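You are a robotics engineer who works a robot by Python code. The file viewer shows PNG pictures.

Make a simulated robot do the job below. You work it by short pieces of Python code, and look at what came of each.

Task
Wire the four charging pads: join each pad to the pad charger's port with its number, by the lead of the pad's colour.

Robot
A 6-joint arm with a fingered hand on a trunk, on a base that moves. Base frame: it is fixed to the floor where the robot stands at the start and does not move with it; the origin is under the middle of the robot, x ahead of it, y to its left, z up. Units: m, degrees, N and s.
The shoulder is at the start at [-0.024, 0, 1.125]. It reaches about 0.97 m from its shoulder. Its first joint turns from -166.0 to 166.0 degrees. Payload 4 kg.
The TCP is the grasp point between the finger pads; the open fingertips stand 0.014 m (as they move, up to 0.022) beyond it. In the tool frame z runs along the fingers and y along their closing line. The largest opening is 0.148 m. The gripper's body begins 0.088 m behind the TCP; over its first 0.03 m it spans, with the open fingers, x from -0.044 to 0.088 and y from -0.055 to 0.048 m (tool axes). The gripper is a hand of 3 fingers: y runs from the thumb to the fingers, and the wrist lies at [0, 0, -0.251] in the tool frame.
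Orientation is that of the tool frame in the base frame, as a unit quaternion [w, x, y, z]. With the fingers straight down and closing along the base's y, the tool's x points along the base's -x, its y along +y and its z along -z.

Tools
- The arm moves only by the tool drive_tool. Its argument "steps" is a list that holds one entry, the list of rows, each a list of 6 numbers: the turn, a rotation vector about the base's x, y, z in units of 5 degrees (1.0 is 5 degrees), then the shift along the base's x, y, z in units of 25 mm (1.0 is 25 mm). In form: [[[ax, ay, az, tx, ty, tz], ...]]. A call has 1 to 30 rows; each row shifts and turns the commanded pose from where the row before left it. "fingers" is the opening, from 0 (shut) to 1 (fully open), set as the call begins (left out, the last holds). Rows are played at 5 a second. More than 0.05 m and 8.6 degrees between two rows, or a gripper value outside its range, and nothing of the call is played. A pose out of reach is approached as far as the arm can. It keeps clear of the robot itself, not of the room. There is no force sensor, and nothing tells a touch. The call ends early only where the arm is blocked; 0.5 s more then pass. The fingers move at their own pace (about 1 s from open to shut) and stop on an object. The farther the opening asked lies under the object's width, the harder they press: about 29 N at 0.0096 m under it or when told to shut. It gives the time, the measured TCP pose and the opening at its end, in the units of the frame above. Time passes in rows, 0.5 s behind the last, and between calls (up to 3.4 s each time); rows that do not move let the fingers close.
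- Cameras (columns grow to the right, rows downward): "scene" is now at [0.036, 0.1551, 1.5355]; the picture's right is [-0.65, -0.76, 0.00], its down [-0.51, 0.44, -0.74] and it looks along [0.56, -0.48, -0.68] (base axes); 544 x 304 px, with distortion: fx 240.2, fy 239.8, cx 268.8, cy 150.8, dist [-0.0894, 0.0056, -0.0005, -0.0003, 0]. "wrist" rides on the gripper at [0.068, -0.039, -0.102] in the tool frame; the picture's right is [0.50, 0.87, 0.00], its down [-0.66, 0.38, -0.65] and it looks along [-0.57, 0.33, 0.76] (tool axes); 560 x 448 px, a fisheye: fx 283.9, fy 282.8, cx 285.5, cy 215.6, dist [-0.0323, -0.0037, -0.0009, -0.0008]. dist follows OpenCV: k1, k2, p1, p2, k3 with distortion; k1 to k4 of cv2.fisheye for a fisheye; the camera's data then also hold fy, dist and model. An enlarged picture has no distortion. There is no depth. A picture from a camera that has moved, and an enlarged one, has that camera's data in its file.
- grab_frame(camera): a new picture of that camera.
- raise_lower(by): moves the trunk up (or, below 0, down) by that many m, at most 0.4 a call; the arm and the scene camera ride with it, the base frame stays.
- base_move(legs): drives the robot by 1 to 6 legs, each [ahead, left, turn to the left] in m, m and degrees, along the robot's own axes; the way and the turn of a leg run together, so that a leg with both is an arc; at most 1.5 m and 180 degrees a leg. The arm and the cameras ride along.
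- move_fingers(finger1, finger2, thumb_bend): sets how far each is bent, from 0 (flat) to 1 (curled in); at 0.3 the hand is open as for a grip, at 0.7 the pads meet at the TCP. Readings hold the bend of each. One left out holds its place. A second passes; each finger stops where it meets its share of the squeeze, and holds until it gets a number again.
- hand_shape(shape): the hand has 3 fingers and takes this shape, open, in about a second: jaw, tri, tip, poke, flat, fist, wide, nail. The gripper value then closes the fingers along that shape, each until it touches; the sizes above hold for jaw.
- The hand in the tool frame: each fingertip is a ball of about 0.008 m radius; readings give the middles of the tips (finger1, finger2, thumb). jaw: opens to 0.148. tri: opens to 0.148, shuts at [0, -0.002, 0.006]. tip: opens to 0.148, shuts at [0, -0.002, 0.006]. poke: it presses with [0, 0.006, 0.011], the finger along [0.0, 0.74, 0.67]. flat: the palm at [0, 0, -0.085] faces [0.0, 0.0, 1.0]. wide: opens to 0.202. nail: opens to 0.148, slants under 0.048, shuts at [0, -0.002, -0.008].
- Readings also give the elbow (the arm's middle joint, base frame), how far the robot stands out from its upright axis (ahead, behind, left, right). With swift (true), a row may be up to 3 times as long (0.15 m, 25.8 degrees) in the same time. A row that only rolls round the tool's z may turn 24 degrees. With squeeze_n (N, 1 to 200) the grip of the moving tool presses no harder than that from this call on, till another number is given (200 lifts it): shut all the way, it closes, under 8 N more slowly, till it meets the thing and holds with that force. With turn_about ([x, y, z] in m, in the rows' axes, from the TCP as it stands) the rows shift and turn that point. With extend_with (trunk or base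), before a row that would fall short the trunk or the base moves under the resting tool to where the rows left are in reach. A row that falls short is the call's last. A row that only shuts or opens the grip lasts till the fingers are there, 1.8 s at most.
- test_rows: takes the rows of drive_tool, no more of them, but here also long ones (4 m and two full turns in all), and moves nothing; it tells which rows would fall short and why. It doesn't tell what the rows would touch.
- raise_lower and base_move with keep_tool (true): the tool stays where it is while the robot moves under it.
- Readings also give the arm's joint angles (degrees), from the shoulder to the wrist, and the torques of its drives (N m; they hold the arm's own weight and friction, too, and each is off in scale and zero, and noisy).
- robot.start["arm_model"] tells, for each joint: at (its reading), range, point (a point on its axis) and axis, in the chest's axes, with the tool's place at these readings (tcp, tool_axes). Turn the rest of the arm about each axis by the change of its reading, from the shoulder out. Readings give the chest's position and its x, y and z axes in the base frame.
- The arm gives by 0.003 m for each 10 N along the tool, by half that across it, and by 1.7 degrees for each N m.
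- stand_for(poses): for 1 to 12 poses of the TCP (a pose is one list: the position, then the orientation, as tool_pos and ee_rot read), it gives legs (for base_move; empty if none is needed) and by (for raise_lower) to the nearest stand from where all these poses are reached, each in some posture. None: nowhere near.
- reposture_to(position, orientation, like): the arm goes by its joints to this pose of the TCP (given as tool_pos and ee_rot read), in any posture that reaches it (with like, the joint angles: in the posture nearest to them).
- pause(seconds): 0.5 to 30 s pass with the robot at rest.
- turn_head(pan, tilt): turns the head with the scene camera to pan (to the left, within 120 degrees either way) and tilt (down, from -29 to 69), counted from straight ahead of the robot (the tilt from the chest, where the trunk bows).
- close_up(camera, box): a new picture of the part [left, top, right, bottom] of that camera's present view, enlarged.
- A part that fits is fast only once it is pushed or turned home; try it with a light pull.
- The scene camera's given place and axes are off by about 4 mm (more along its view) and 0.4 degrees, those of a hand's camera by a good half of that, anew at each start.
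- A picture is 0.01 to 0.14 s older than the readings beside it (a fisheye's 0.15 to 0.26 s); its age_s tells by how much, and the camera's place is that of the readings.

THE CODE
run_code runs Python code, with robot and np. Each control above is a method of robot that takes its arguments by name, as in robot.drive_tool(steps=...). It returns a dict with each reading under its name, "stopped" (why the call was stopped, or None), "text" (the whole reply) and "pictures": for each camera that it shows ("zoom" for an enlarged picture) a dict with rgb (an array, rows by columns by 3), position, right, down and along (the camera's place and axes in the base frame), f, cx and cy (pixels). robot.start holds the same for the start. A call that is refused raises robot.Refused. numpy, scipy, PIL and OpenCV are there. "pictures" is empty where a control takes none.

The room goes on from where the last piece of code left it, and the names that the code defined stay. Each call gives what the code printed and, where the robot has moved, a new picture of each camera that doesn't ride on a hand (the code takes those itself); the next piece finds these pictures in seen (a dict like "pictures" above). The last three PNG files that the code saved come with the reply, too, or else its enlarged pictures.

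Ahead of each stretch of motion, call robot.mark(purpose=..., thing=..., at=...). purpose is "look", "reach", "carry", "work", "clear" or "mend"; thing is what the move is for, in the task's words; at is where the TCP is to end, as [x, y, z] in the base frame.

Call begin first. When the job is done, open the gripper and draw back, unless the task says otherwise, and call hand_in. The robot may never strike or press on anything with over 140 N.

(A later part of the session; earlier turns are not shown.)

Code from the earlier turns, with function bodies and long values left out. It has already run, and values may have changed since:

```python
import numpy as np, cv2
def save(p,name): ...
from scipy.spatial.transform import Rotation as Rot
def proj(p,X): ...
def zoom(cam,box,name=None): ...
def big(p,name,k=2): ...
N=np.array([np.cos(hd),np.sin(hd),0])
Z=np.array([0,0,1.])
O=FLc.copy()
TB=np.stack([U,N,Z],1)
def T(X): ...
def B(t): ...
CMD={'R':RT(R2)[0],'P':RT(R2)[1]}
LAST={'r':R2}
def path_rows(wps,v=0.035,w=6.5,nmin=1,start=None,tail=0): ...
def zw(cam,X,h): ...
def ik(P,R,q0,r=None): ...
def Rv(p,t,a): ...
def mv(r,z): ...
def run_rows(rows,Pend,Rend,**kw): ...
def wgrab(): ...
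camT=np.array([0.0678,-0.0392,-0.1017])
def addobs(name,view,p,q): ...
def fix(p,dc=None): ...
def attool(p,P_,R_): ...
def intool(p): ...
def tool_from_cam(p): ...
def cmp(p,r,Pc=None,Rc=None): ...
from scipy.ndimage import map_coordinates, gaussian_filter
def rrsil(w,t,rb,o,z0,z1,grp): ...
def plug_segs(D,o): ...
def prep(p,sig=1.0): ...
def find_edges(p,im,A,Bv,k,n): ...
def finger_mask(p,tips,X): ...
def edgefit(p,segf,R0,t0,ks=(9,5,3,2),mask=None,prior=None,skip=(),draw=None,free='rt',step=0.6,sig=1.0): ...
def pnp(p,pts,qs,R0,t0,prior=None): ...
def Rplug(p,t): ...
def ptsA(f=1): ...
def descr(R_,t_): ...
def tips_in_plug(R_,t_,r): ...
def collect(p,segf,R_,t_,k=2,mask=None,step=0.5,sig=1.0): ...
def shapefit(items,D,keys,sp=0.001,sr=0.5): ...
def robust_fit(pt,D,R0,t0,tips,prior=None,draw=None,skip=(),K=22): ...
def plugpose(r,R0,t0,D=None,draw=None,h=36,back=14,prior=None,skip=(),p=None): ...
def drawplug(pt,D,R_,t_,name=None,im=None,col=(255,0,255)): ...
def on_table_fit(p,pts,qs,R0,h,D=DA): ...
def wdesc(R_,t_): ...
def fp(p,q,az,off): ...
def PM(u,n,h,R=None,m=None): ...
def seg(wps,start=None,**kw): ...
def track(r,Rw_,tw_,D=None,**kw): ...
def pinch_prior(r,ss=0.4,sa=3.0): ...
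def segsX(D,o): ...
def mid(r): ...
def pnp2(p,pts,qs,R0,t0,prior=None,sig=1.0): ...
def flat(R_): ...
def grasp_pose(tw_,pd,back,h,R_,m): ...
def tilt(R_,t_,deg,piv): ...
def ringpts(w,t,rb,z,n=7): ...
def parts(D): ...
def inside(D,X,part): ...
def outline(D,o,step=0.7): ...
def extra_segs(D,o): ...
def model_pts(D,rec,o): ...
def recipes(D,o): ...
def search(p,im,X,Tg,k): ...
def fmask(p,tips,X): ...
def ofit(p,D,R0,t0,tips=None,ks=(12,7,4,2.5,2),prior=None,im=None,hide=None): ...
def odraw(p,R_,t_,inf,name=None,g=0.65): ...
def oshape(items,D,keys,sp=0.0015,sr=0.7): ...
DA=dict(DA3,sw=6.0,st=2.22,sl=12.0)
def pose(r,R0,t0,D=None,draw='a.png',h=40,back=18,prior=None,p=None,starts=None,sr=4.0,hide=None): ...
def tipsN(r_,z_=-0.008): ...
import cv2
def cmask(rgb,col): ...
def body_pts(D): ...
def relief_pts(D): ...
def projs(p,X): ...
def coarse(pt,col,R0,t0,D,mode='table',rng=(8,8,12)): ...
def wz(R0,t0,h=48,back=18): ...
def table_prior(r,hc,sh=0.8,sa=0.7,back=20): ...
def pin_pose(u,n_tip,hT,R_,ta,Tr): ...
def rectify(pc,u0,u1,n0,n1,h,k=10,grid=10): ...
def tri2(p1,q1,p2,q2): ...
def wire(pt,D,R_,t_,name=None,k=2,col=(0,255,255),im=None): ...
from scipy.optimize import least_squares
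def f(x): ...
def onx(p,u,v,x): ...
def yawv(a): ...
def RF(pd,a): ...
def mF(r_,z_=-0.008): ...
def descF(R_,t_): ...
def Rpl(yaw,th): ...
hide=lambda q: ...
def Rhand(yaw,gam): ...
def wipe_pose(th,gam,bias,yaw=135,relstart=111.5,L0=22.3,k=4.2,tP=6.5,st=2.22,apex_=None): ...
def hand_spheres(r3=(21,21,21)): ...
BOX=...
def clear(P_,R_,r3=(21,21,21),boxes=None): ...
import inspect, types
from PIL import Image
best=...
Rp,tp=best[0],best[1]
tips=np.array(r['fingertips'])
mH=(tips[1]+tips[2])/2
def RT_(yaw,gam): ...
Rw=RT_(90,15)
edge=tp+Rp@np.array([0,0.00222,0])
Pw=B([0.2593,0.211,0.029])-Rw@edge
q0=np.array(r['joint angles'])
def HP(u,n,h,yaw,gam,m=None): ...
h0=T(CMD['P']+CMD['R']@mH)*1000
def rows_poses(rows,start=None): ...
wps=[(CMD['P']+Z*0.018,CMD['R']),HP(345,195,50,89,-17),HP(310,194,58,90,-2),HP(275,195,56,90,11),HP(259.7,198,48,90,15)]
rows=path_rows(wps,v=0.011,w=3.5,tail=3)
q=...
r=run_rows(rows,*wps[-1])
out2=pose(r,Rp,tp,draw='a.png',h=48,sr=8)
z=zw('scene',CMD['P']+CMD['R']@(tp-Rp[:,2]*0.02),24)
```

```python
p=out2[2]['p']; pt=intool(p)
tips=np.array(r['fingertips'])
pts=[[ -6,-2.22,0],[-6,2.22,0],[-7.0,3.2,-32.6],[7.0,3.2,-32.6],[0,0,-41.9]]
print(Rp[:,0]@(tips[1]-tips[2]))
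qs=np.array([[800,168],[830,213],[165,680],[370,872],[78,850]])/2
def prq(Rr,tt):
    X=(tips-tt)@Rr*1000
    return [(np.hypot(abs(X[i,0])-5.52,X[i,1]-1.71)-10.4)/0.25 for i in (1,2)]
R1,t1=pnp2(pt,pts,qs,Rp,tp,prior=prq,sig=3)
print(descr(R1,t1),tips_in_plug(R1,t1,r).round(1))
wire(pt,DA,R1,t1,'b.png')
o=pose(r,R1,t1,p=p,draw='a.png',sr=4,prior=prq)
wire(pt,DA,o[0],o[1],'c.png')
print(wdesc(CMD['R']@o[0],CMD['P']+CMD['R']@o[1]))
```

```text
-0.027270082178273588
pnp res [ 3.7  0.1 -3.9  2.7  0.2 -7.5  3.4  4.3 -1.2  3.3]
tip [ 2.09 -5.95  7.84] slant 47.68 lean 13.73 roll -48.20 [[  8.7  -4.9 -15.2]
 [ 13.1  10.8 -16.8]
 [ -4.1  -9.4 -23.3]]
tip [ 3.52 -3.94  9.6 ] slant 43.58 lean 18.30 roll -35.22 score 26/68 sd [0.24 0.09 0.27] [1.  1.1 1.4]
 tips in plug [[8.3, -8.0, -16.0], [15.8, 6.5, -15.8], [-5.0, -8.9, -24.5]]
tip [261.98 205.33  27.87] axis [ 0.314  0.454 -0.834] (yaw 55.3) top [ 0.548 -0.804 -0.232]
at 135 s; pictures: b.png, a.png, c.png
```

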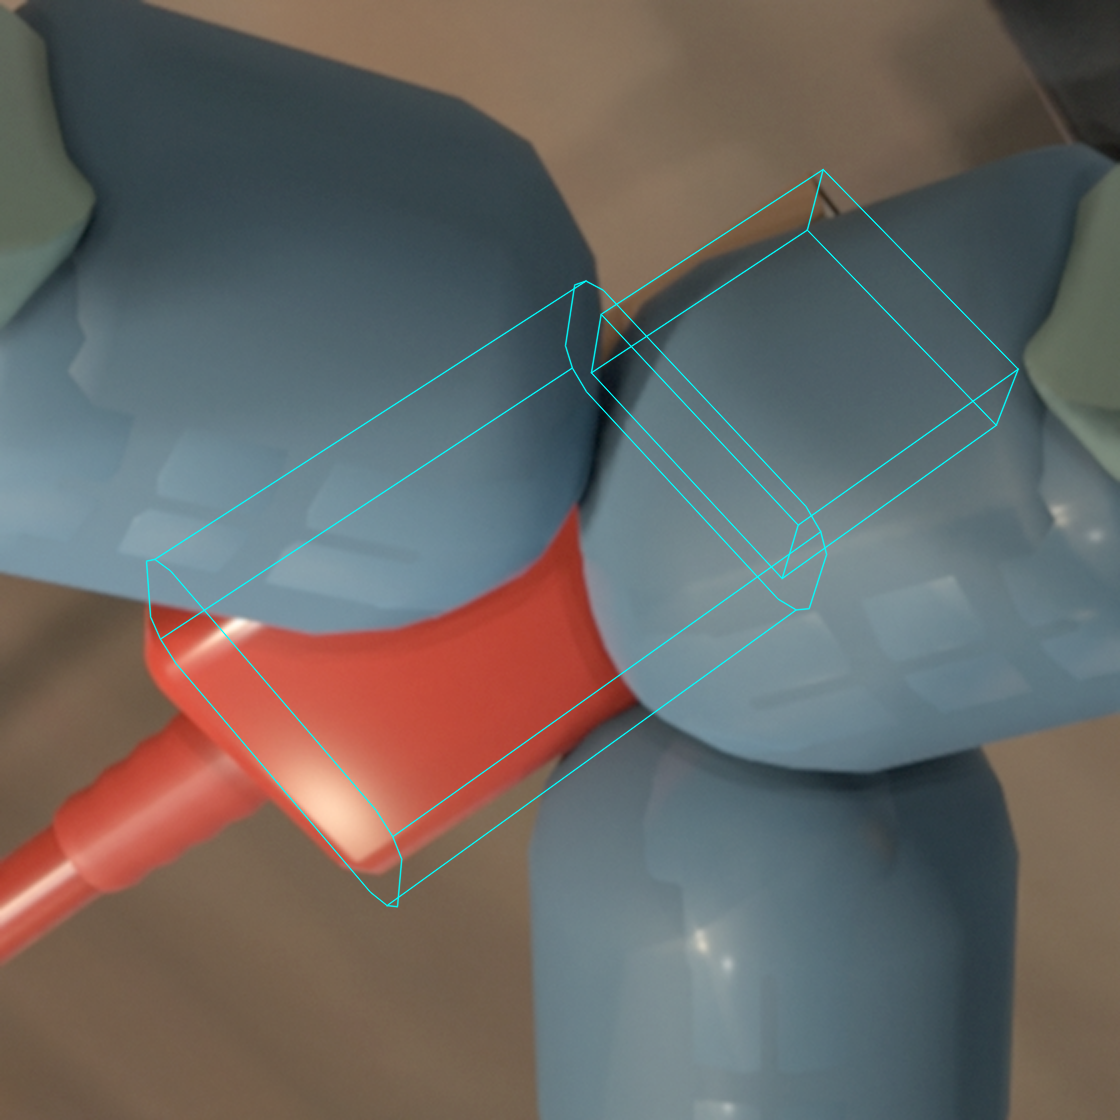

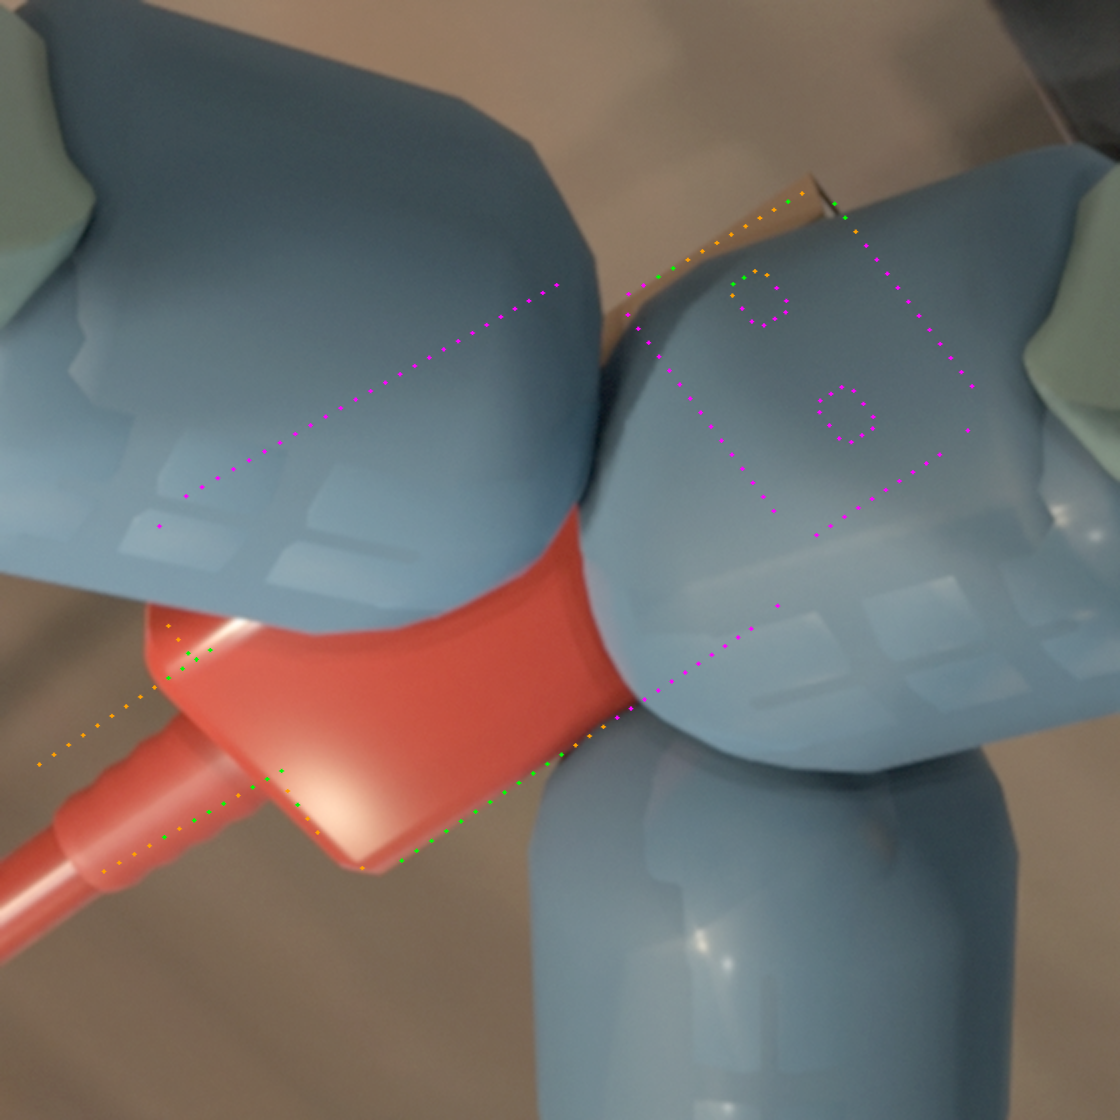

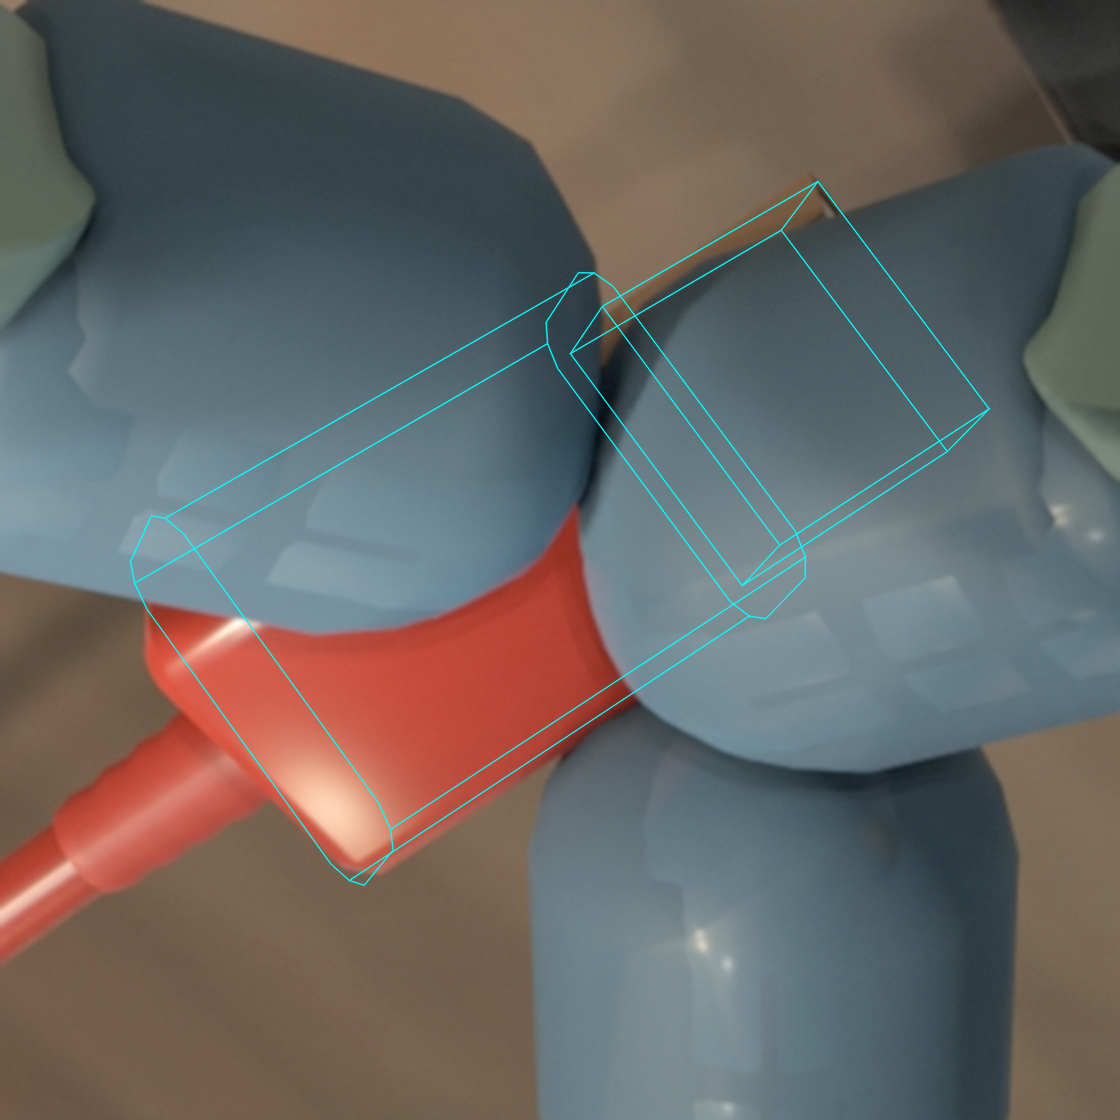

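```python
pts=[[6,-2.22,0],[7.0,3.2,-32.6],[-7.0,3.2,-32.6],[0,0,-41.9]]
qs=np.array([[812,175],[160,680],[370,872],[78,850]])/2
R1,t1=pnp2(pt,pts,qs,Rp,tp,prior=prq,sig=3)
print(descr(R1,t1),tips_in_plug(R1,t1,r).round(1))
wire(pt,DA,R1,t1,'b.png')
o=pose(r,R1,t1,p=p,draw='a.png',sr=6,prior=prq)
wire(pt,DA,o[0],o[1],'c.png')
print(wdesc(CMD['R']@o[0],CMD['P']+CMD['R']@o[1]))
```

```text
pnp res [ 0.8 -0.1 -0.7  0.2 -0.5  0.8  0.9 -0. ]
tip [-0.18 -6.92  3.73] slant 77.71 lean -2.40 roll -3.64 [[  0.4  11.9  -8.4]
 [-13.3   9.  -16.9]
 [ 13.9   7.9 -15.5]]
tip [-1.03 -7.02  2.99] slant 80.70 lean -4.80 roll -0.51 score 39/49 sd [0.18 0.13 0.38] [1.7 0.7 0.6]
 tips in plug [[-0.8, 11.6, -7.9], [-13.9, 8.4, -17.1], [13.2, 8.7, -14.5]]
tip [257.43 210.01  33.46] axis [-0.084  0.908 -0.41 ] (yaw 95.3) top [0.009 0.412 0.911]
at 135 s; pictures: b.png, a.png, c.png
```

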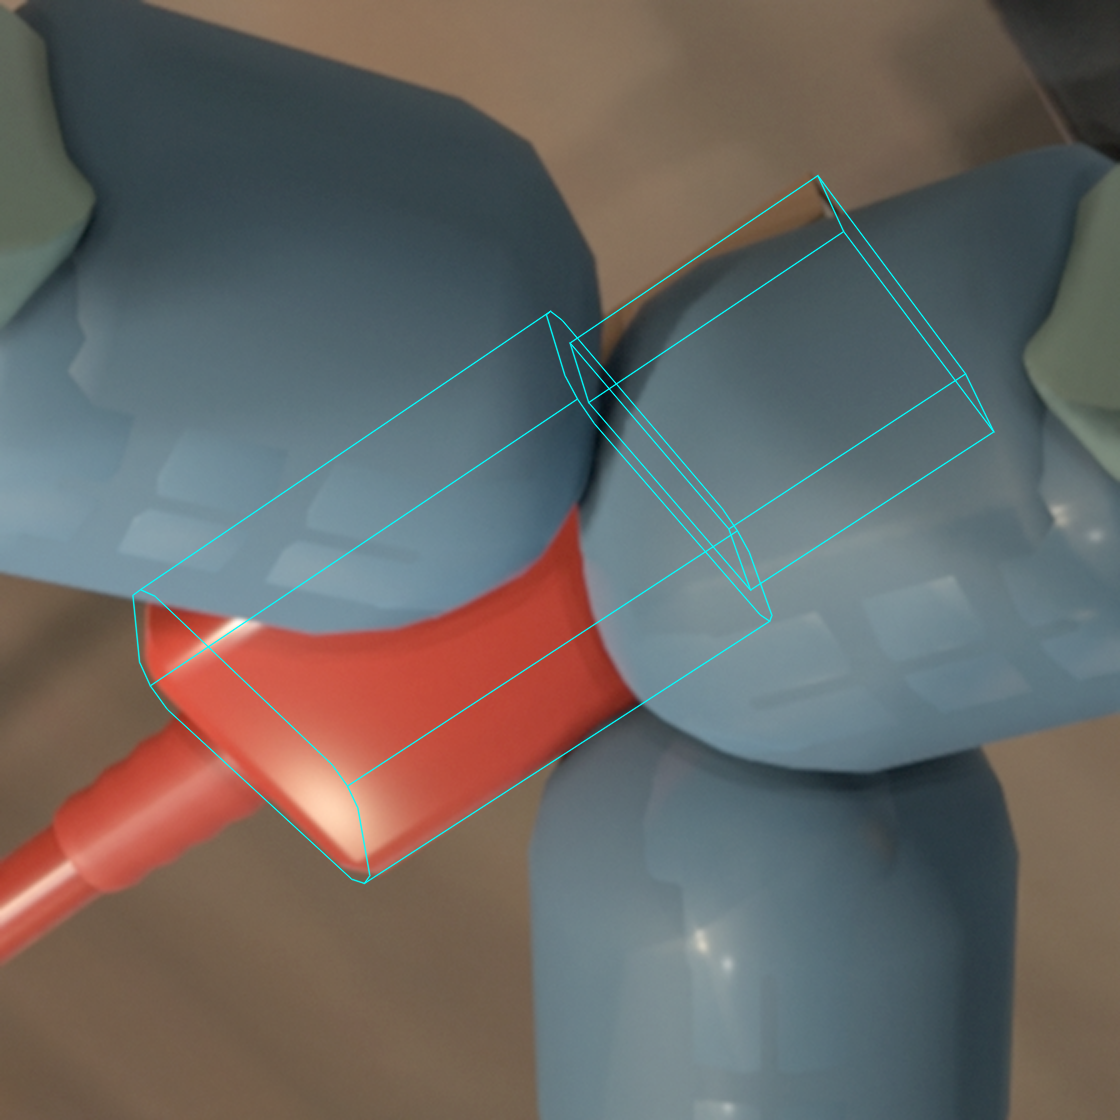

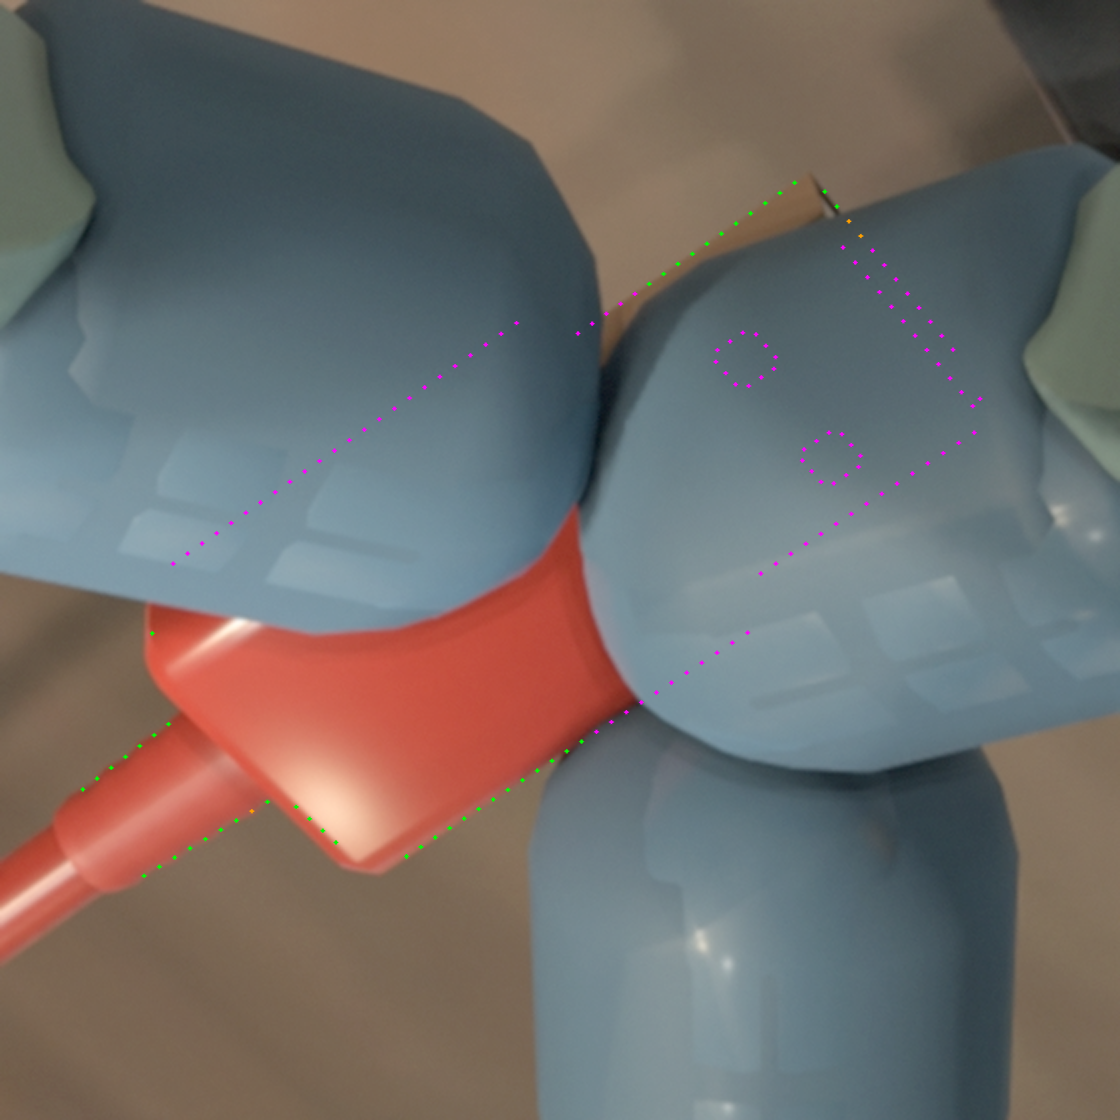

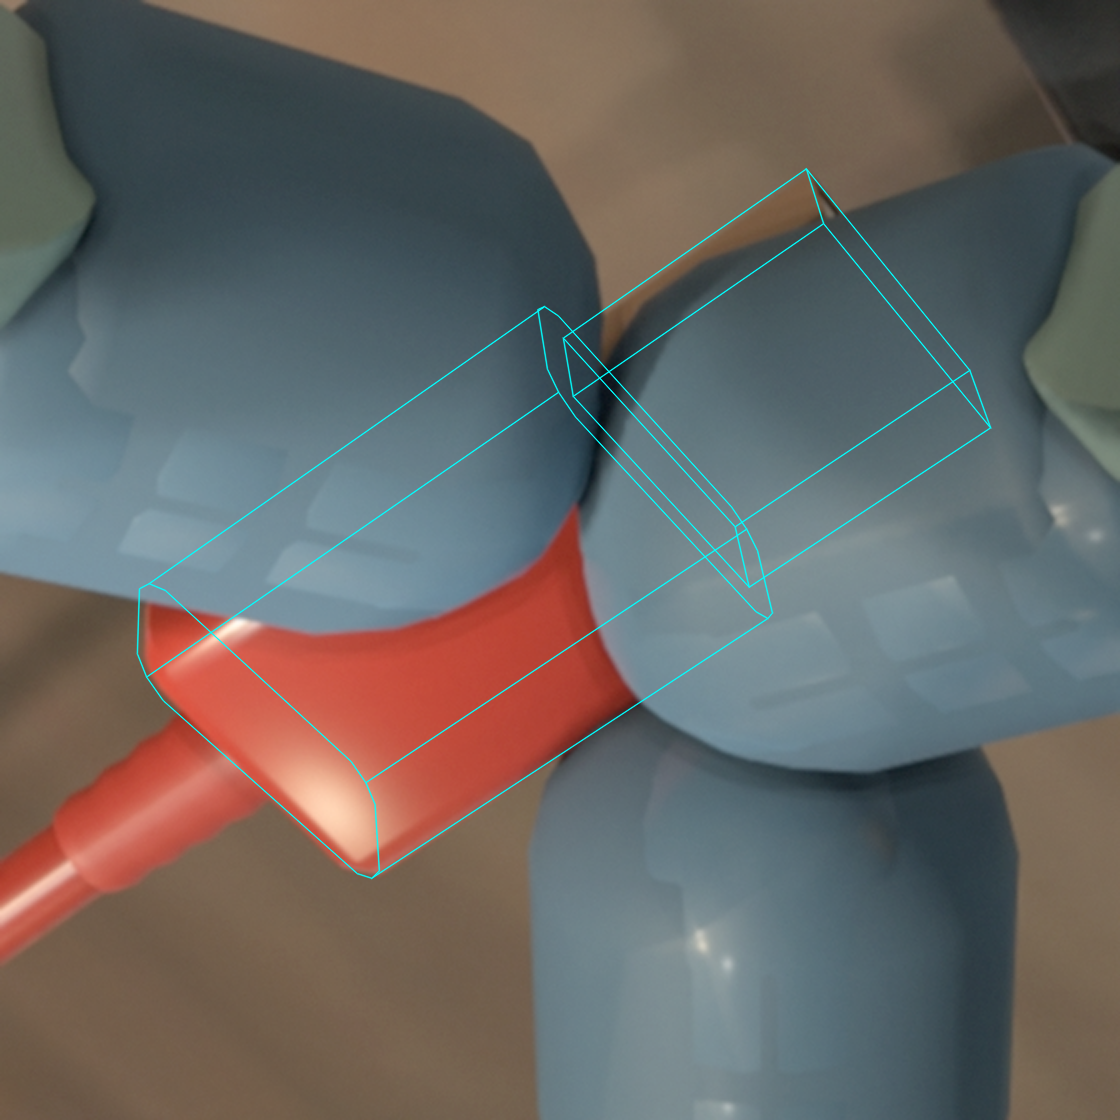

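```python
Rp,tp=o[0],o[1]
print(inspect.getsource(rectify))
z=zw('scene',B([0.25,0.14,0]),70)
im=rectify(z,0,470,0,300,0,k=2.4,grid=50)
print(type(im))
(Image.fromarray(im) if isinstance(im,np.ndarray) else im).save('a.png')
big(z,'b.png')
```

```text
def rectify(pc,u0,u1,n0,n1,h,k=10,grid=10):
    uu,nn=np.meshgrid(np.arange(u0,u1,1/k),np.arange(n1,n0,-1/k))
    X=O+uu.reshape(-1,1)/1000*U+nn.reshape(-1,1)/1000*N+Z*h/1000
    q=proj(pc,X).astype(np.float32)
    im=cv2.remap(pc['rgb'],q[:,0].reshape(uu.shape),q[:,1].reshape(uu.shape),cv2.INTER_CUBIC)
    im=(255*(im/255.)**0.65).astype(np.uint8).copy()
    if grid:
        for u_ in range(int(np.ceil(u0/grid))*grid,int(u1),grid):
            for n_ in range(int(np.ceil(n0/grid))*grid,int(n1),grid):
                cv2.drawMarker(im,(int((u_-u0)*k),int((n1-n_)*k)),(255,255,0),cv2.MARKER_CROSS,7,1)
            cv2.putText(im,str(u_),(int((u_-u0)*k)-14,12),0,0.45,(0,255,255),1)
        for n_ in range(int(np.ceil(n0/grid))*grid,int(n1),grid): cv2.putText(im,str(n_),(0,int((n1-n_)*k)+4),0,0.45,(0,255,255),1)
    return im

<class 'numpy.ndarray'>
at 135 s; pictures: a.png, b.png
```

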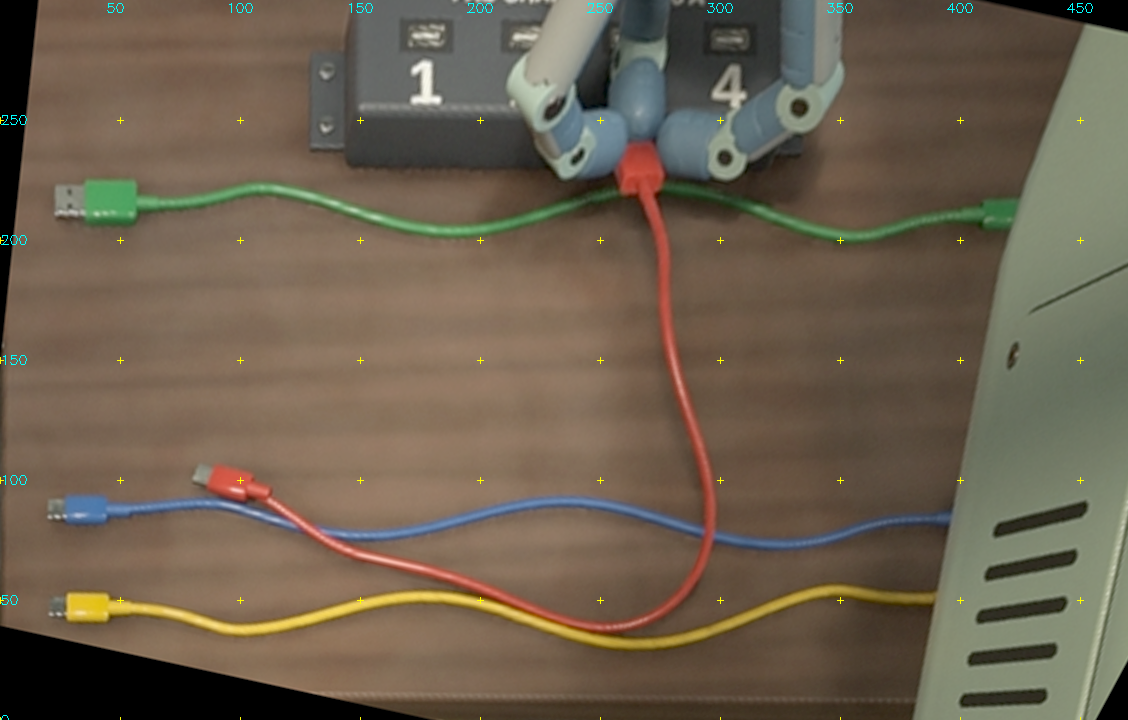

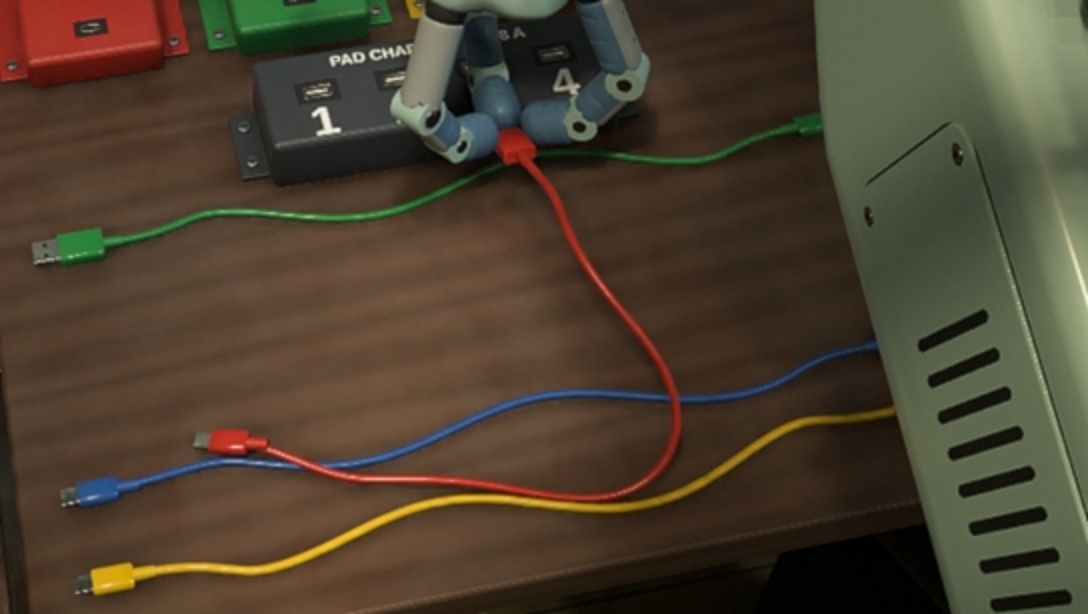

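```python
pw=attool(intool(wgrab()),CMD['P'],CMD['R'])
ims=[];ZP={}
for i,u_ in ((2,219.5),(3,259.3)):
    q=proj(pw,B(np.array([u_,246.3,34])/1000))[0]; print(q)
    z=zoom('wrist',[q[0]-46,q[1]-46,q[0]+46,q[1]+46]); ZP[i]=z
    pc=attool(intool(z),CMD['P'],CMD['R'])
    Image.fromarray(rectify(pc,u_-18,u_+18,246.3-14,246.3+14,34,k=28,grid=5)).save('ab'[i-2]+'.png')
```

```text
[332.671   80.5878]
[374.0457 167.2322]
at 135 s; pictures: a.png, b.png
```

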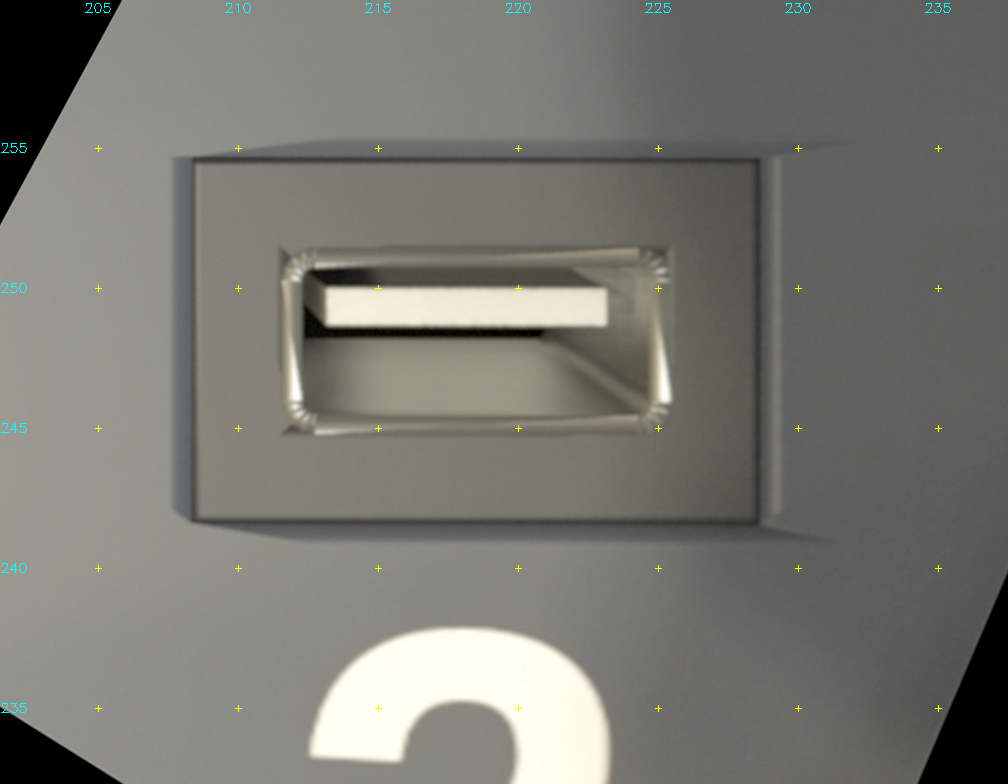

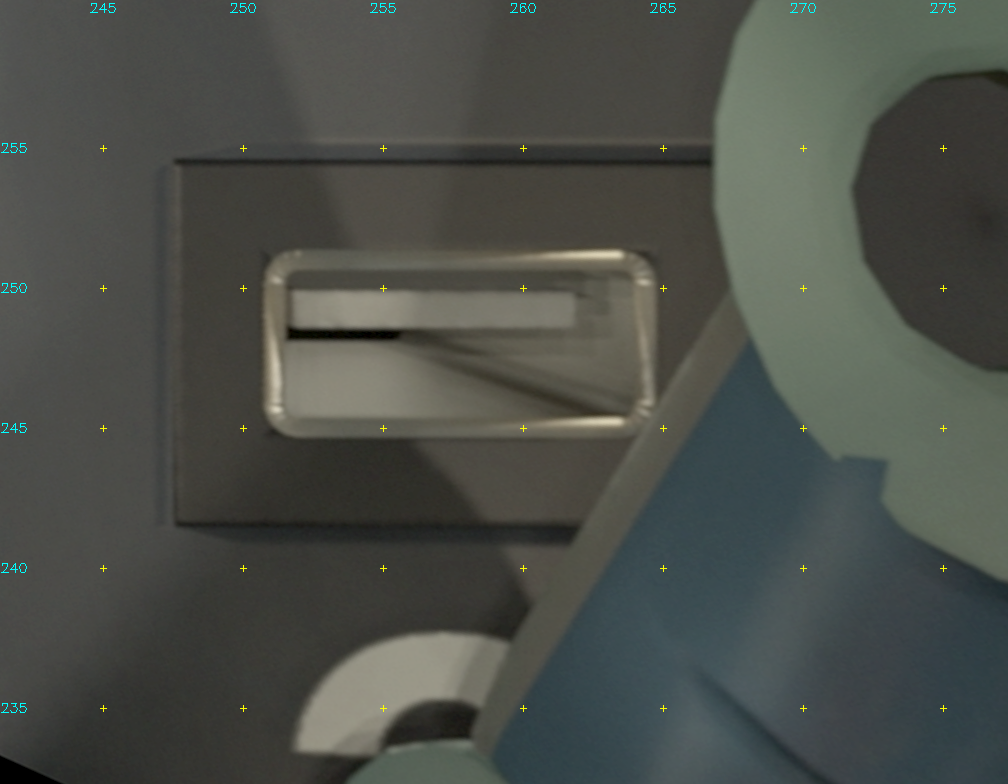

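```python
PORT={i:np.array([179.5+40*(i-1),246.3,34.0]) for i in (1,2,3,4)}
PL=dict(a=10.3,b=6.55)
def measured(r=None):
    r=r or LAST['r']; q=r['ee_rot']
    return np.array(r['tool_pos']),Rot.from_quat([q[1],q[2],q[3],q[0]]).as_matrix()
def hand_hidden(P_,R_,X,r3=None,marg=1.5):
    tp_=np.array(LAST['r']['fingertips'])*1000
    S,rad=hand_spheres(r3 or np.hypot(tp_[:,0],tp_[:,1])); S=S[:-6];rad=rad[:-6]
    Xt=(X-P_)@R_*1000; o_=camT*1000; d=Xt-o_; L=np.linalg.norm(d,axis=1); d/=L[:,None]
    s=d@(S-o_).T; dist=np.sqrt(np.maximum(0,((S-o_)**2).sum(1)[None]-s**2))
    return ((dist<rad[None]+marg)&(s<L[:,None]+5)).any(1)
def ridge(p,im,X,Tg,k):
    q=proj(p,X);tg=proj(p,X+Tg*1e-4)-q;tg/=np.linalg.norm(tg,axis=1)[:,None];nr=np.stack([-tg[:,1],tg[:,0]],1)
    ks=np.arange(-k-3,k+3.01,0.25)
    g=q[:,None,None,:]+ks[None,:,None,None]*nr[:,None,None,:]+np.arange(-4,4.1,2)[None,None,:,None]*tg[:,None,None,:]
    pr=map_coordinates(im,[g[...,1],g[...,0]],order=1,mode='nearest').mean(2)
    G=np.minimum(pr[:,20:],pr[:,:-20])-pr[:,10:-10];kk=ks[10:-10]
    Q=np.zeros_like(q);ok=np.zeros(len(q),bool)
    for i,gr in enumerate(G):
        if not(6<q[i,0]<im.shape[1]-7 and 6<q[i,1]<im.shape[0]-7): continue
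        j=np.argmax(gr*np.exp(-0.5*(kk/(k*1.2))**2))
        if gr[j]<0.004 or j in (0,len(kk)-1): continue
        m=np.abs(kk-kk[j])<1.1;w_=np.clip(gr[m]-0.5*gr[j],0,None);Q[i]=q[i]+nr[i]*(kk[m]*w_).sum()/w_.sum();ok[i]=True
    return Q,nr,ok
def plate_pts(c,a,b):
    X=[];Tg=[]
    for s_ in np.linspace(-0.88,0.88,19):
        for sg in (-1,1): X.append([s_*a,sg*b,0]);Tg.append([1,0,0])
    for s_ in np.linspace(-0.8,0.8,13):
        for sg in (-1,1): X.append([sg*a,s_*b,0]);Tg.append([0,1,0])
    return np.array(X)+c,np.array(Tg,float)
def Bm(X): return O+np.atleast_2d(X)/1000@TB.T
def locate(ports,P0=None,R0=None,zs=None,cal=False,draw=None,PT=None,pl=None,sr=0.3,sp=2.0,hb=46,extra_hide=None):
    """true tool pose in the charger's frame from enlarged wrist pictures of port plates"""
    PT=PT or PORT; pl=pl or PL
    if P0 is None: P0,R0=measured()
    if zs is None:
        pw=attool(intool(wgrab()),P0,R0);zs={}
        for i in ports:
            q=proj(pw,Bm(PT[i]))[0]
            if not(15<q[0]<545 and 15<q[1]<433): continue
            q=np.clip(q,[hb,hb],[559-hb,447-hb]);zs[i]=intool(zoom('wrist',[q[0]-hb,q[1]-hb,q[0]+hb,q[1]+hb]))
    ims={i:gaussian_filter(((z['rgb']/255.)**0.6).mean(2),0.8) for i,z in zs.items()}
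    def posef(x): return P0+TB@x[:3]/1000,Rot.from_rotvec(TB@np.radians(x[3:6])).as_matrix()@R0
    def tool(X,x):
        P_,R_=posef(x);return (X-P_)@R_
    def dims(x): return (pl['a']+x[6],pl['b']+x[7]) if cal else (pl['a'],pl['b'])
    def collect_(x,k):
        D={}
        for i,z in zs.items():
            X,Tg=plate_pts(PT[i],*dims(x));P_,R_=posef(x);Xw=Bm(X)
            Q,nr,ok=ridge(z,ims[i],tool(Xw,x),Tg@TB.T@R_,k);vis=~hand_hidden(P_,R_,Xw)
            if extra_hide: vis&=~extra_hide(tool(Xw,x))
            D[i]=(Q,nr,ok&vis,vis)
        return D
    def res(x,D):
        return np.concatenate([((proj(zs[i],tool(Bm(plate_pts(PT[i],*dims(x))[0]),x))-Q)*nr).sum(1)[ok] for i,(Q,nr,ok,_) in D.items()])
    # coarse search over u,n by ridge strength
    rid={i:cv2.morphologyEx(im.astype(np.float32),cv2.MORPH_BLACKHAT,cv2.getStructuringElement(cv2.MORPH_ELLIPSE,(7,7))) for i,im in ims.items()}
    rid={i:gaussian_filter(np.minimum(v,np.percentile(v,98)),2.0) for i,v in rid.items()}
    bs=(-1,None);x=np.zeros(8);VX={}
    for i in zs:
        Xw=Bm(plate_pts(PT[i],*dims(x))[0]);VX[i]=Xw[~hand_hidden(P0,R0,Xw)]
    for dz in (-2,-1,0,1,2):
      for du in np.arange(-3.6,3.7,0.3):
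        xs=np.zeros(8);xs[0]=du;xs[2]=dz;dn=np.arange(-3.6,3.7,0.3);sc=np.zeros(len(dn))
        for i,z in zs.items():
            if not len(VX[i]): continue
            Xt=tool(VX[i],xs)[None]-(dn[:,None]/1000*(N@R0))[:,None,:];q=proj(z,Xt.reshape(-1,3))
            sc+=map_coordinates(rid[i],[q[:,1],q[:,0]],order=1).reshape(len(dn),-1).sum(1)
        j=sc.argmax()
        if sc[j]>bs[0]: xs[1]=dn[j];bs=(sc[j],xs)
    x=bs[1]
    for k in (7,4,2.5):
        D=collect_(x,k);sc=max(0.5,k/5)
        def f(x):
            e=res(x,D);return np.concatenate([sc*np.sign(e)*np.sqrt(np.log1p((e/sc)**2))/1.2,x[:3]/sp,x[3:6]/sr,x[6:]/0.5])
        s=least_squares(f,x);x=s.x
    e=res(x,D);sd=np.sqrt(np.diag(np.linalg.inv(s.jac.T@s.jac)));P_,R_=posef(x)
    print('locate: true-read',x[:3].round(2),'rot',x[3:6].round(2),'sd',sd[:3].round(2),'inl %d/%d'%((abs(e)<1).sum(),sum(d[3].sum() for d in D.values())),'true-cmd',((P_-CMD['P'])@TB*1000).round(2),('dims',np.round(dims(x),3)) if cal else '')
    if draw:
        tl=[]
        for i,z in zs.items():
            v=(255*(z['rgb']/255.)**0.65).astype(np.uint8).copy();q=proj(z,tool(Bm(plate_pts(PT[i],*dims(x))[0]),x));Q,nr,ok,vis=D[i]
            for a_,b_,n_,o_,v_ in zip(q,Q,nr,ok,vis): cv2.circle(v,(int(a_[0]*16),int(a_[1]*16)),20,(0,255,0) if o_ and abs((a_-b_)@n_)<1 else ((255,128,0) if v_ else (255,0,255)),-1,cv2.LINE_AA,4)
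            tl.append(v)
        Image.fromarray(np.concatenate(tl,1)).save(draw)
    LAST['zs']=zs
    return P_,R_
Pt,Rt=locate([1,2,3],cal=True,draw='a.png')
```

```text
locate: true-read [-1.44  1.22  0.24] rot [-0.01  0.11  0.04] sd [0.07 0.05 0.23] inl 108/128 true-cmd [ 0.23 -1.04  2.98] ('dims', array([10.458,  6.724]))
at 135 s; pictures: a.png
```

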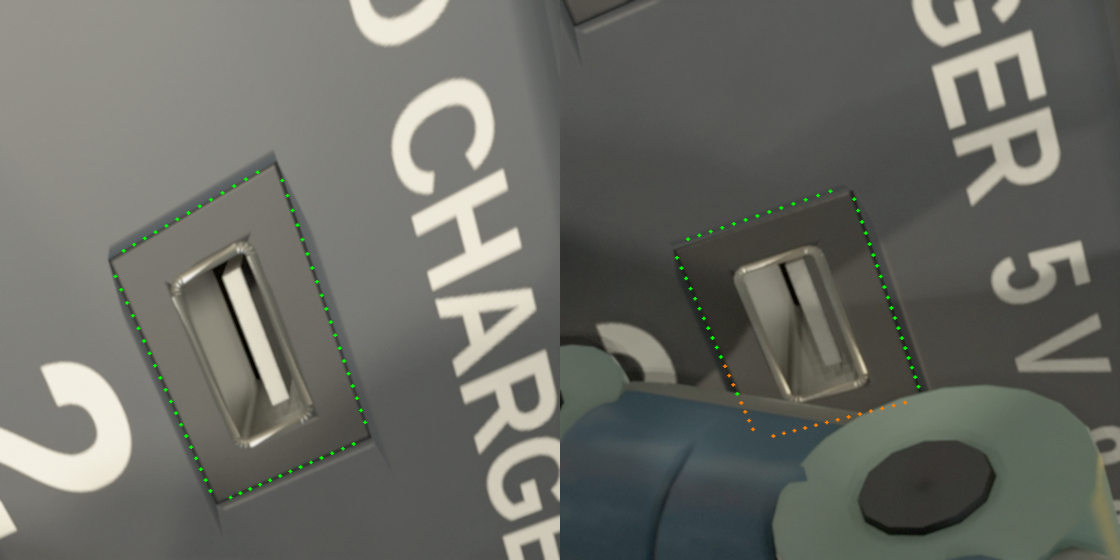

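```python
PL=dict(a=10.3,b=6.6)
Pt,Rt=locate([2,3],zs=LAST['zs'],draw='a.png')
pc=attool(intool(wgrab()),Pt,Rt)
q=proj(pc,Bm([232,217,30]))[0]; z=zoom('wrist',[q[0]-60,q[1]-60,q[0]+60,q[1]+60])
Image.fromarray(rectify(attool(intool(z),Pt,Rt),205,250,205,250,34,k=20,grid=5)).save('b.png')
print(T(Pt+Rt@camT)*1000)
# target on the corner
def plug_on_corner(yaw,sX,pX,X=(323.5,220.4),h=34.0,D=DA):
    d=yawv(yaw); right=np.cross(d,Z)
    tip=B(np.array([X[0],X[1],h+D['bt']])/1000)-right*sX/1000-d*pX/1000
    return Rpl(yaw,0),tip
Rc_,tc_=plug_on_corner(125,3.3,-30.8)
Rh=Rc_@Rp.T; Ph=tc_-Rh@tp
print(wdesc(Rc_,tc_),clear(Ph,Rh,(2,16,15)),ik(Ph,Rh,np.array(r['joint angles'])))
for gam in (-10,-25,-40,-55,-70):
    R_=RT_(125,gam); M=tc_+Rc_@np.array([0,1,-28])/1000; P_=M-R_@mv(0.0184,-0.008)
    print(gam,clear(P_,R_,(13.5,18.4,18.4)),ik(P_,R_,np.array(r['joint angles'])))
```

```text
locate: true-read [-0.99  0.87 -1.39] rot [ 0.1  -0.    0.05] sd [0.06 0.03 0.21] inl 93/128 true-cmd [ 0.68 -1.39  1.35] 
[191.3431 265.9808 128.2009]
tip [303.13 243.74  37.93] axis [-0.574  0.819  0.   ] (yaw 125.0) top [0. 0. 1.] {'charger': (3.2, 38), 'table': 37.7} (array([ 9. , 45.3,  0. , 86. , 11.9, 34.2, 11.3]), 0.0)
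-10 {'charger': (-0.4, 38), 'table': 30.3} (array([10.3, 45.5,  0. , 87.3, 15.4, 33.6,  2.4]), 0.0)
-25 {'charger': (-0.4, 38), 'table': 30.3} (array([ 14.9,  43.2,   0. ,  97. ,  54.7,  25.7, -38.4]), 0.0)
-40 {'charger': (-0.4, 38), 'table': 28.1} (array([ 19.5,  44.5,   0. , 103.4,  92.6,  33.9, -78.8]), 0.0)
-55 {'charger': (-0.4, 38), 'table': 24.5} (array([ 23.5,  49.1,   0. , 106.2, 108.5,  50.2, -98.1]), 0.0)
-70 {'charger': (-0.4, 38), 'table': 20.7} (array([ 26.4,  56.3,   0. , 105.2, -65.6, -67.8,  72.8]), 0.0)
at 135 s; pictures: a.png, b.png
```

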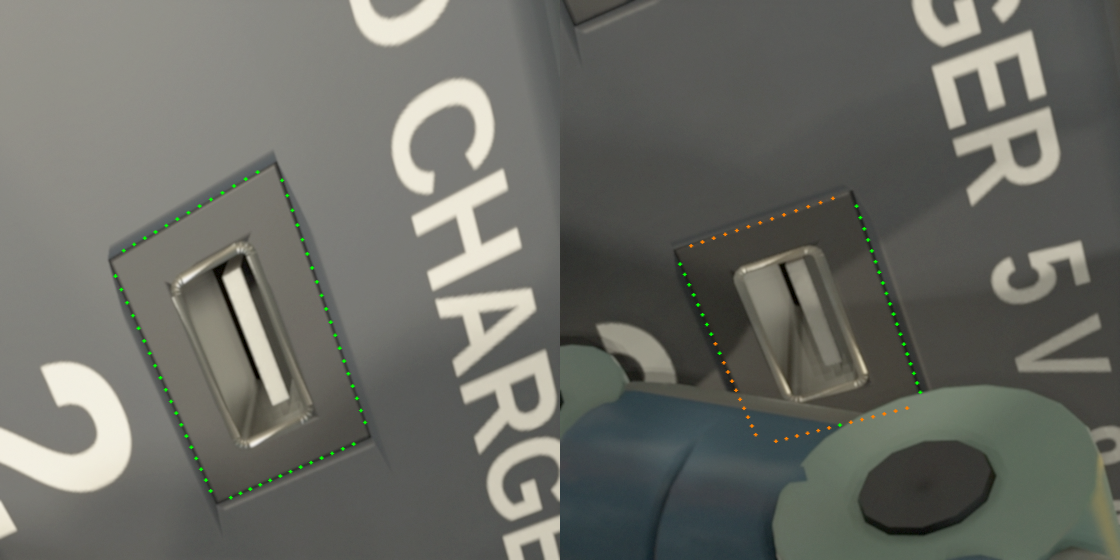

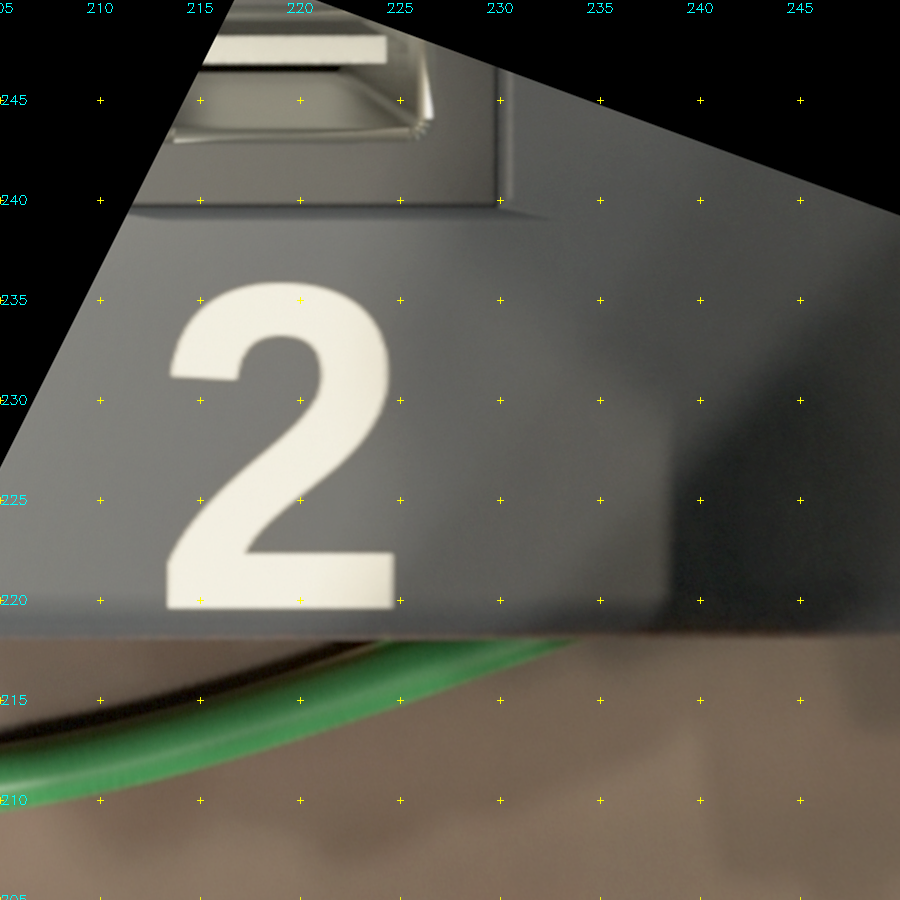

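```python
tips=np.array(r['fingertips']); mH=(tips[1]+tips[2])/2
Rc_,tc_=plug_on_corner(125,3.3,-30.8,X=(323.5,220.0))
Rh=RT_(121,-9); Ph=tc_+Rc_@(Rp.T@(mH-tp))-Rh@mH+Z*0.004
print(wdesc(Rh@Rp,Ph+Rh@tp))
wps=[HP(266,200,56,92,8),HP(290,216,57,105,-5),(Ph,Rh)]
rows=path_rows(wps,v=0.008,w=4,tail=3)
for P_,R_ in rows_poses(rows)[:-3]:
    print((T(P_+R_@mH)*1000).round(1),(T(P_+R_@tp)*1000).round(1),clear(P_,R_,(2,16,15)))
robot.mark(purpose='carry',thing='wide plug of the red lead',at=[float(x) for x in Ph])
r=run_rows(rows,*wps[-1])
big(wgrab(),'w.png')
o=pose(r,Rp,tp,draw='a.png',h=48,sr=6,prior=prq)
wire(intool(o[2]['p']),DA,o[0],o[1],'a.png')
Pt,Rt=locate([3,4])
print(wdesc(Rt@o[0],Pt+Rt@o[1]))
z=zw('scene',CMD['P']+CMD['R']@(tp-Rp[:,2]*0.02),24); big(z,'b.png')
```

```text
tip [302.92 243.12  41.85] axis [-0.585  0.811 -0.005] (yaw 125.8) top [0.005 0.01  1.   ]
[260.6 199.4  49.4] [258.7 210.5  35.4] {'charger': (5.6, 5), 'table': 38.7}
[263.6 199.8  52.9] [261.5 211.6  39.6] {'charger': (10.3, 1), 'table': 42.7}
[267.5 201.2  55.6] [265.1 213.7  42.9] {'charger': (13.4, 0), 'table': 45.8}
[272.1 204.   56.3] [269.  216.9  44.2] {'charger': (13.5, 0), 'table': 47.0}
[276.8 207.2  56.5] [273.1 220.5  45.1] {'charger': (13.4, 0), 'table': 47.6}
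[281.6 210.3  56.7] [277.2 224.   45.9] {'charger': (13.7, 0), 'table': 48.1}
[286.4 213.5  56.8] [281.3 227.4  46.7] {'charger': (14.1, 19), 'table': 48.2}
[291.2 216.8  56.4] [285.4 230.7  46.7] {'charger': (13.3, 19), 'table': 47.8}
[296.2 220.   55.2] [289.5 233.7  45.8] {'charger': (12.0, 19), 'table': 46.5}
[301.2 223.2  53.8] [293.6 236.6  44.6] {'charger': (10.6, 19), 'table': 45.1}
[306.2 226.4  52.3] [297.7 239.5  43.4] {'charger': (9.1, 19), 'table': 43.6}
[310.5 229.3  51. ] [301.3 242.   42.3] {'charger': (7.8, 19), 'table': 42.3}
[312.5 230.6  50.4] [302.9 243.1  41.8] {'charger': (7.3, 19), 'table': 41.8}
t 137.8 tcp(T) [307.8623 235.7844  43.1   ] err mm(T) [ 0.2558 -1.5256 -0.6051] rot err [ 0.1408  0.2518 -0.0229] stopped None
 bend [0.77, 0.71, 0.6] tips [[0.0008, -0.0001, -0.01], [-0.0135, 0.0088, -0.0077], [0.0005, -0.0146, -0.0082]] 
 q [9.3, 44.7, 0.0, 86.1, 12.8, 35.4, 9.6] tau [1.78, -23.33, 0.03, -5.17, 0.02, -0.31, -0.07]
tip [-0.21 -6.99  0.86] slant 89.55 lean -0.09 roll 3.49 score 26/43 sd [0.38 0.78 0.94] [3.2 3.2 2.3]
 tips in plug [[-0.4, 10.8, -6.4], [-15.0, 7.5, -14.4], [12.1, 9.7, -13.9]]
locate: true-read [-0.3   0.15  2.06] rot [-0.21 -0.23  0.11] sd [0.06 0.08 0.17] inl 94/106 true-cmd [-0.05 -1.37  1.46] 
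tip [303.75 241.86  45.4 ] axis [-0.512  0.846  0.148] (yaw 121.2) top [ 0.025 -0.157  0.987]
at 138 s; pictures: scene, w.png, a.png, b.png
```

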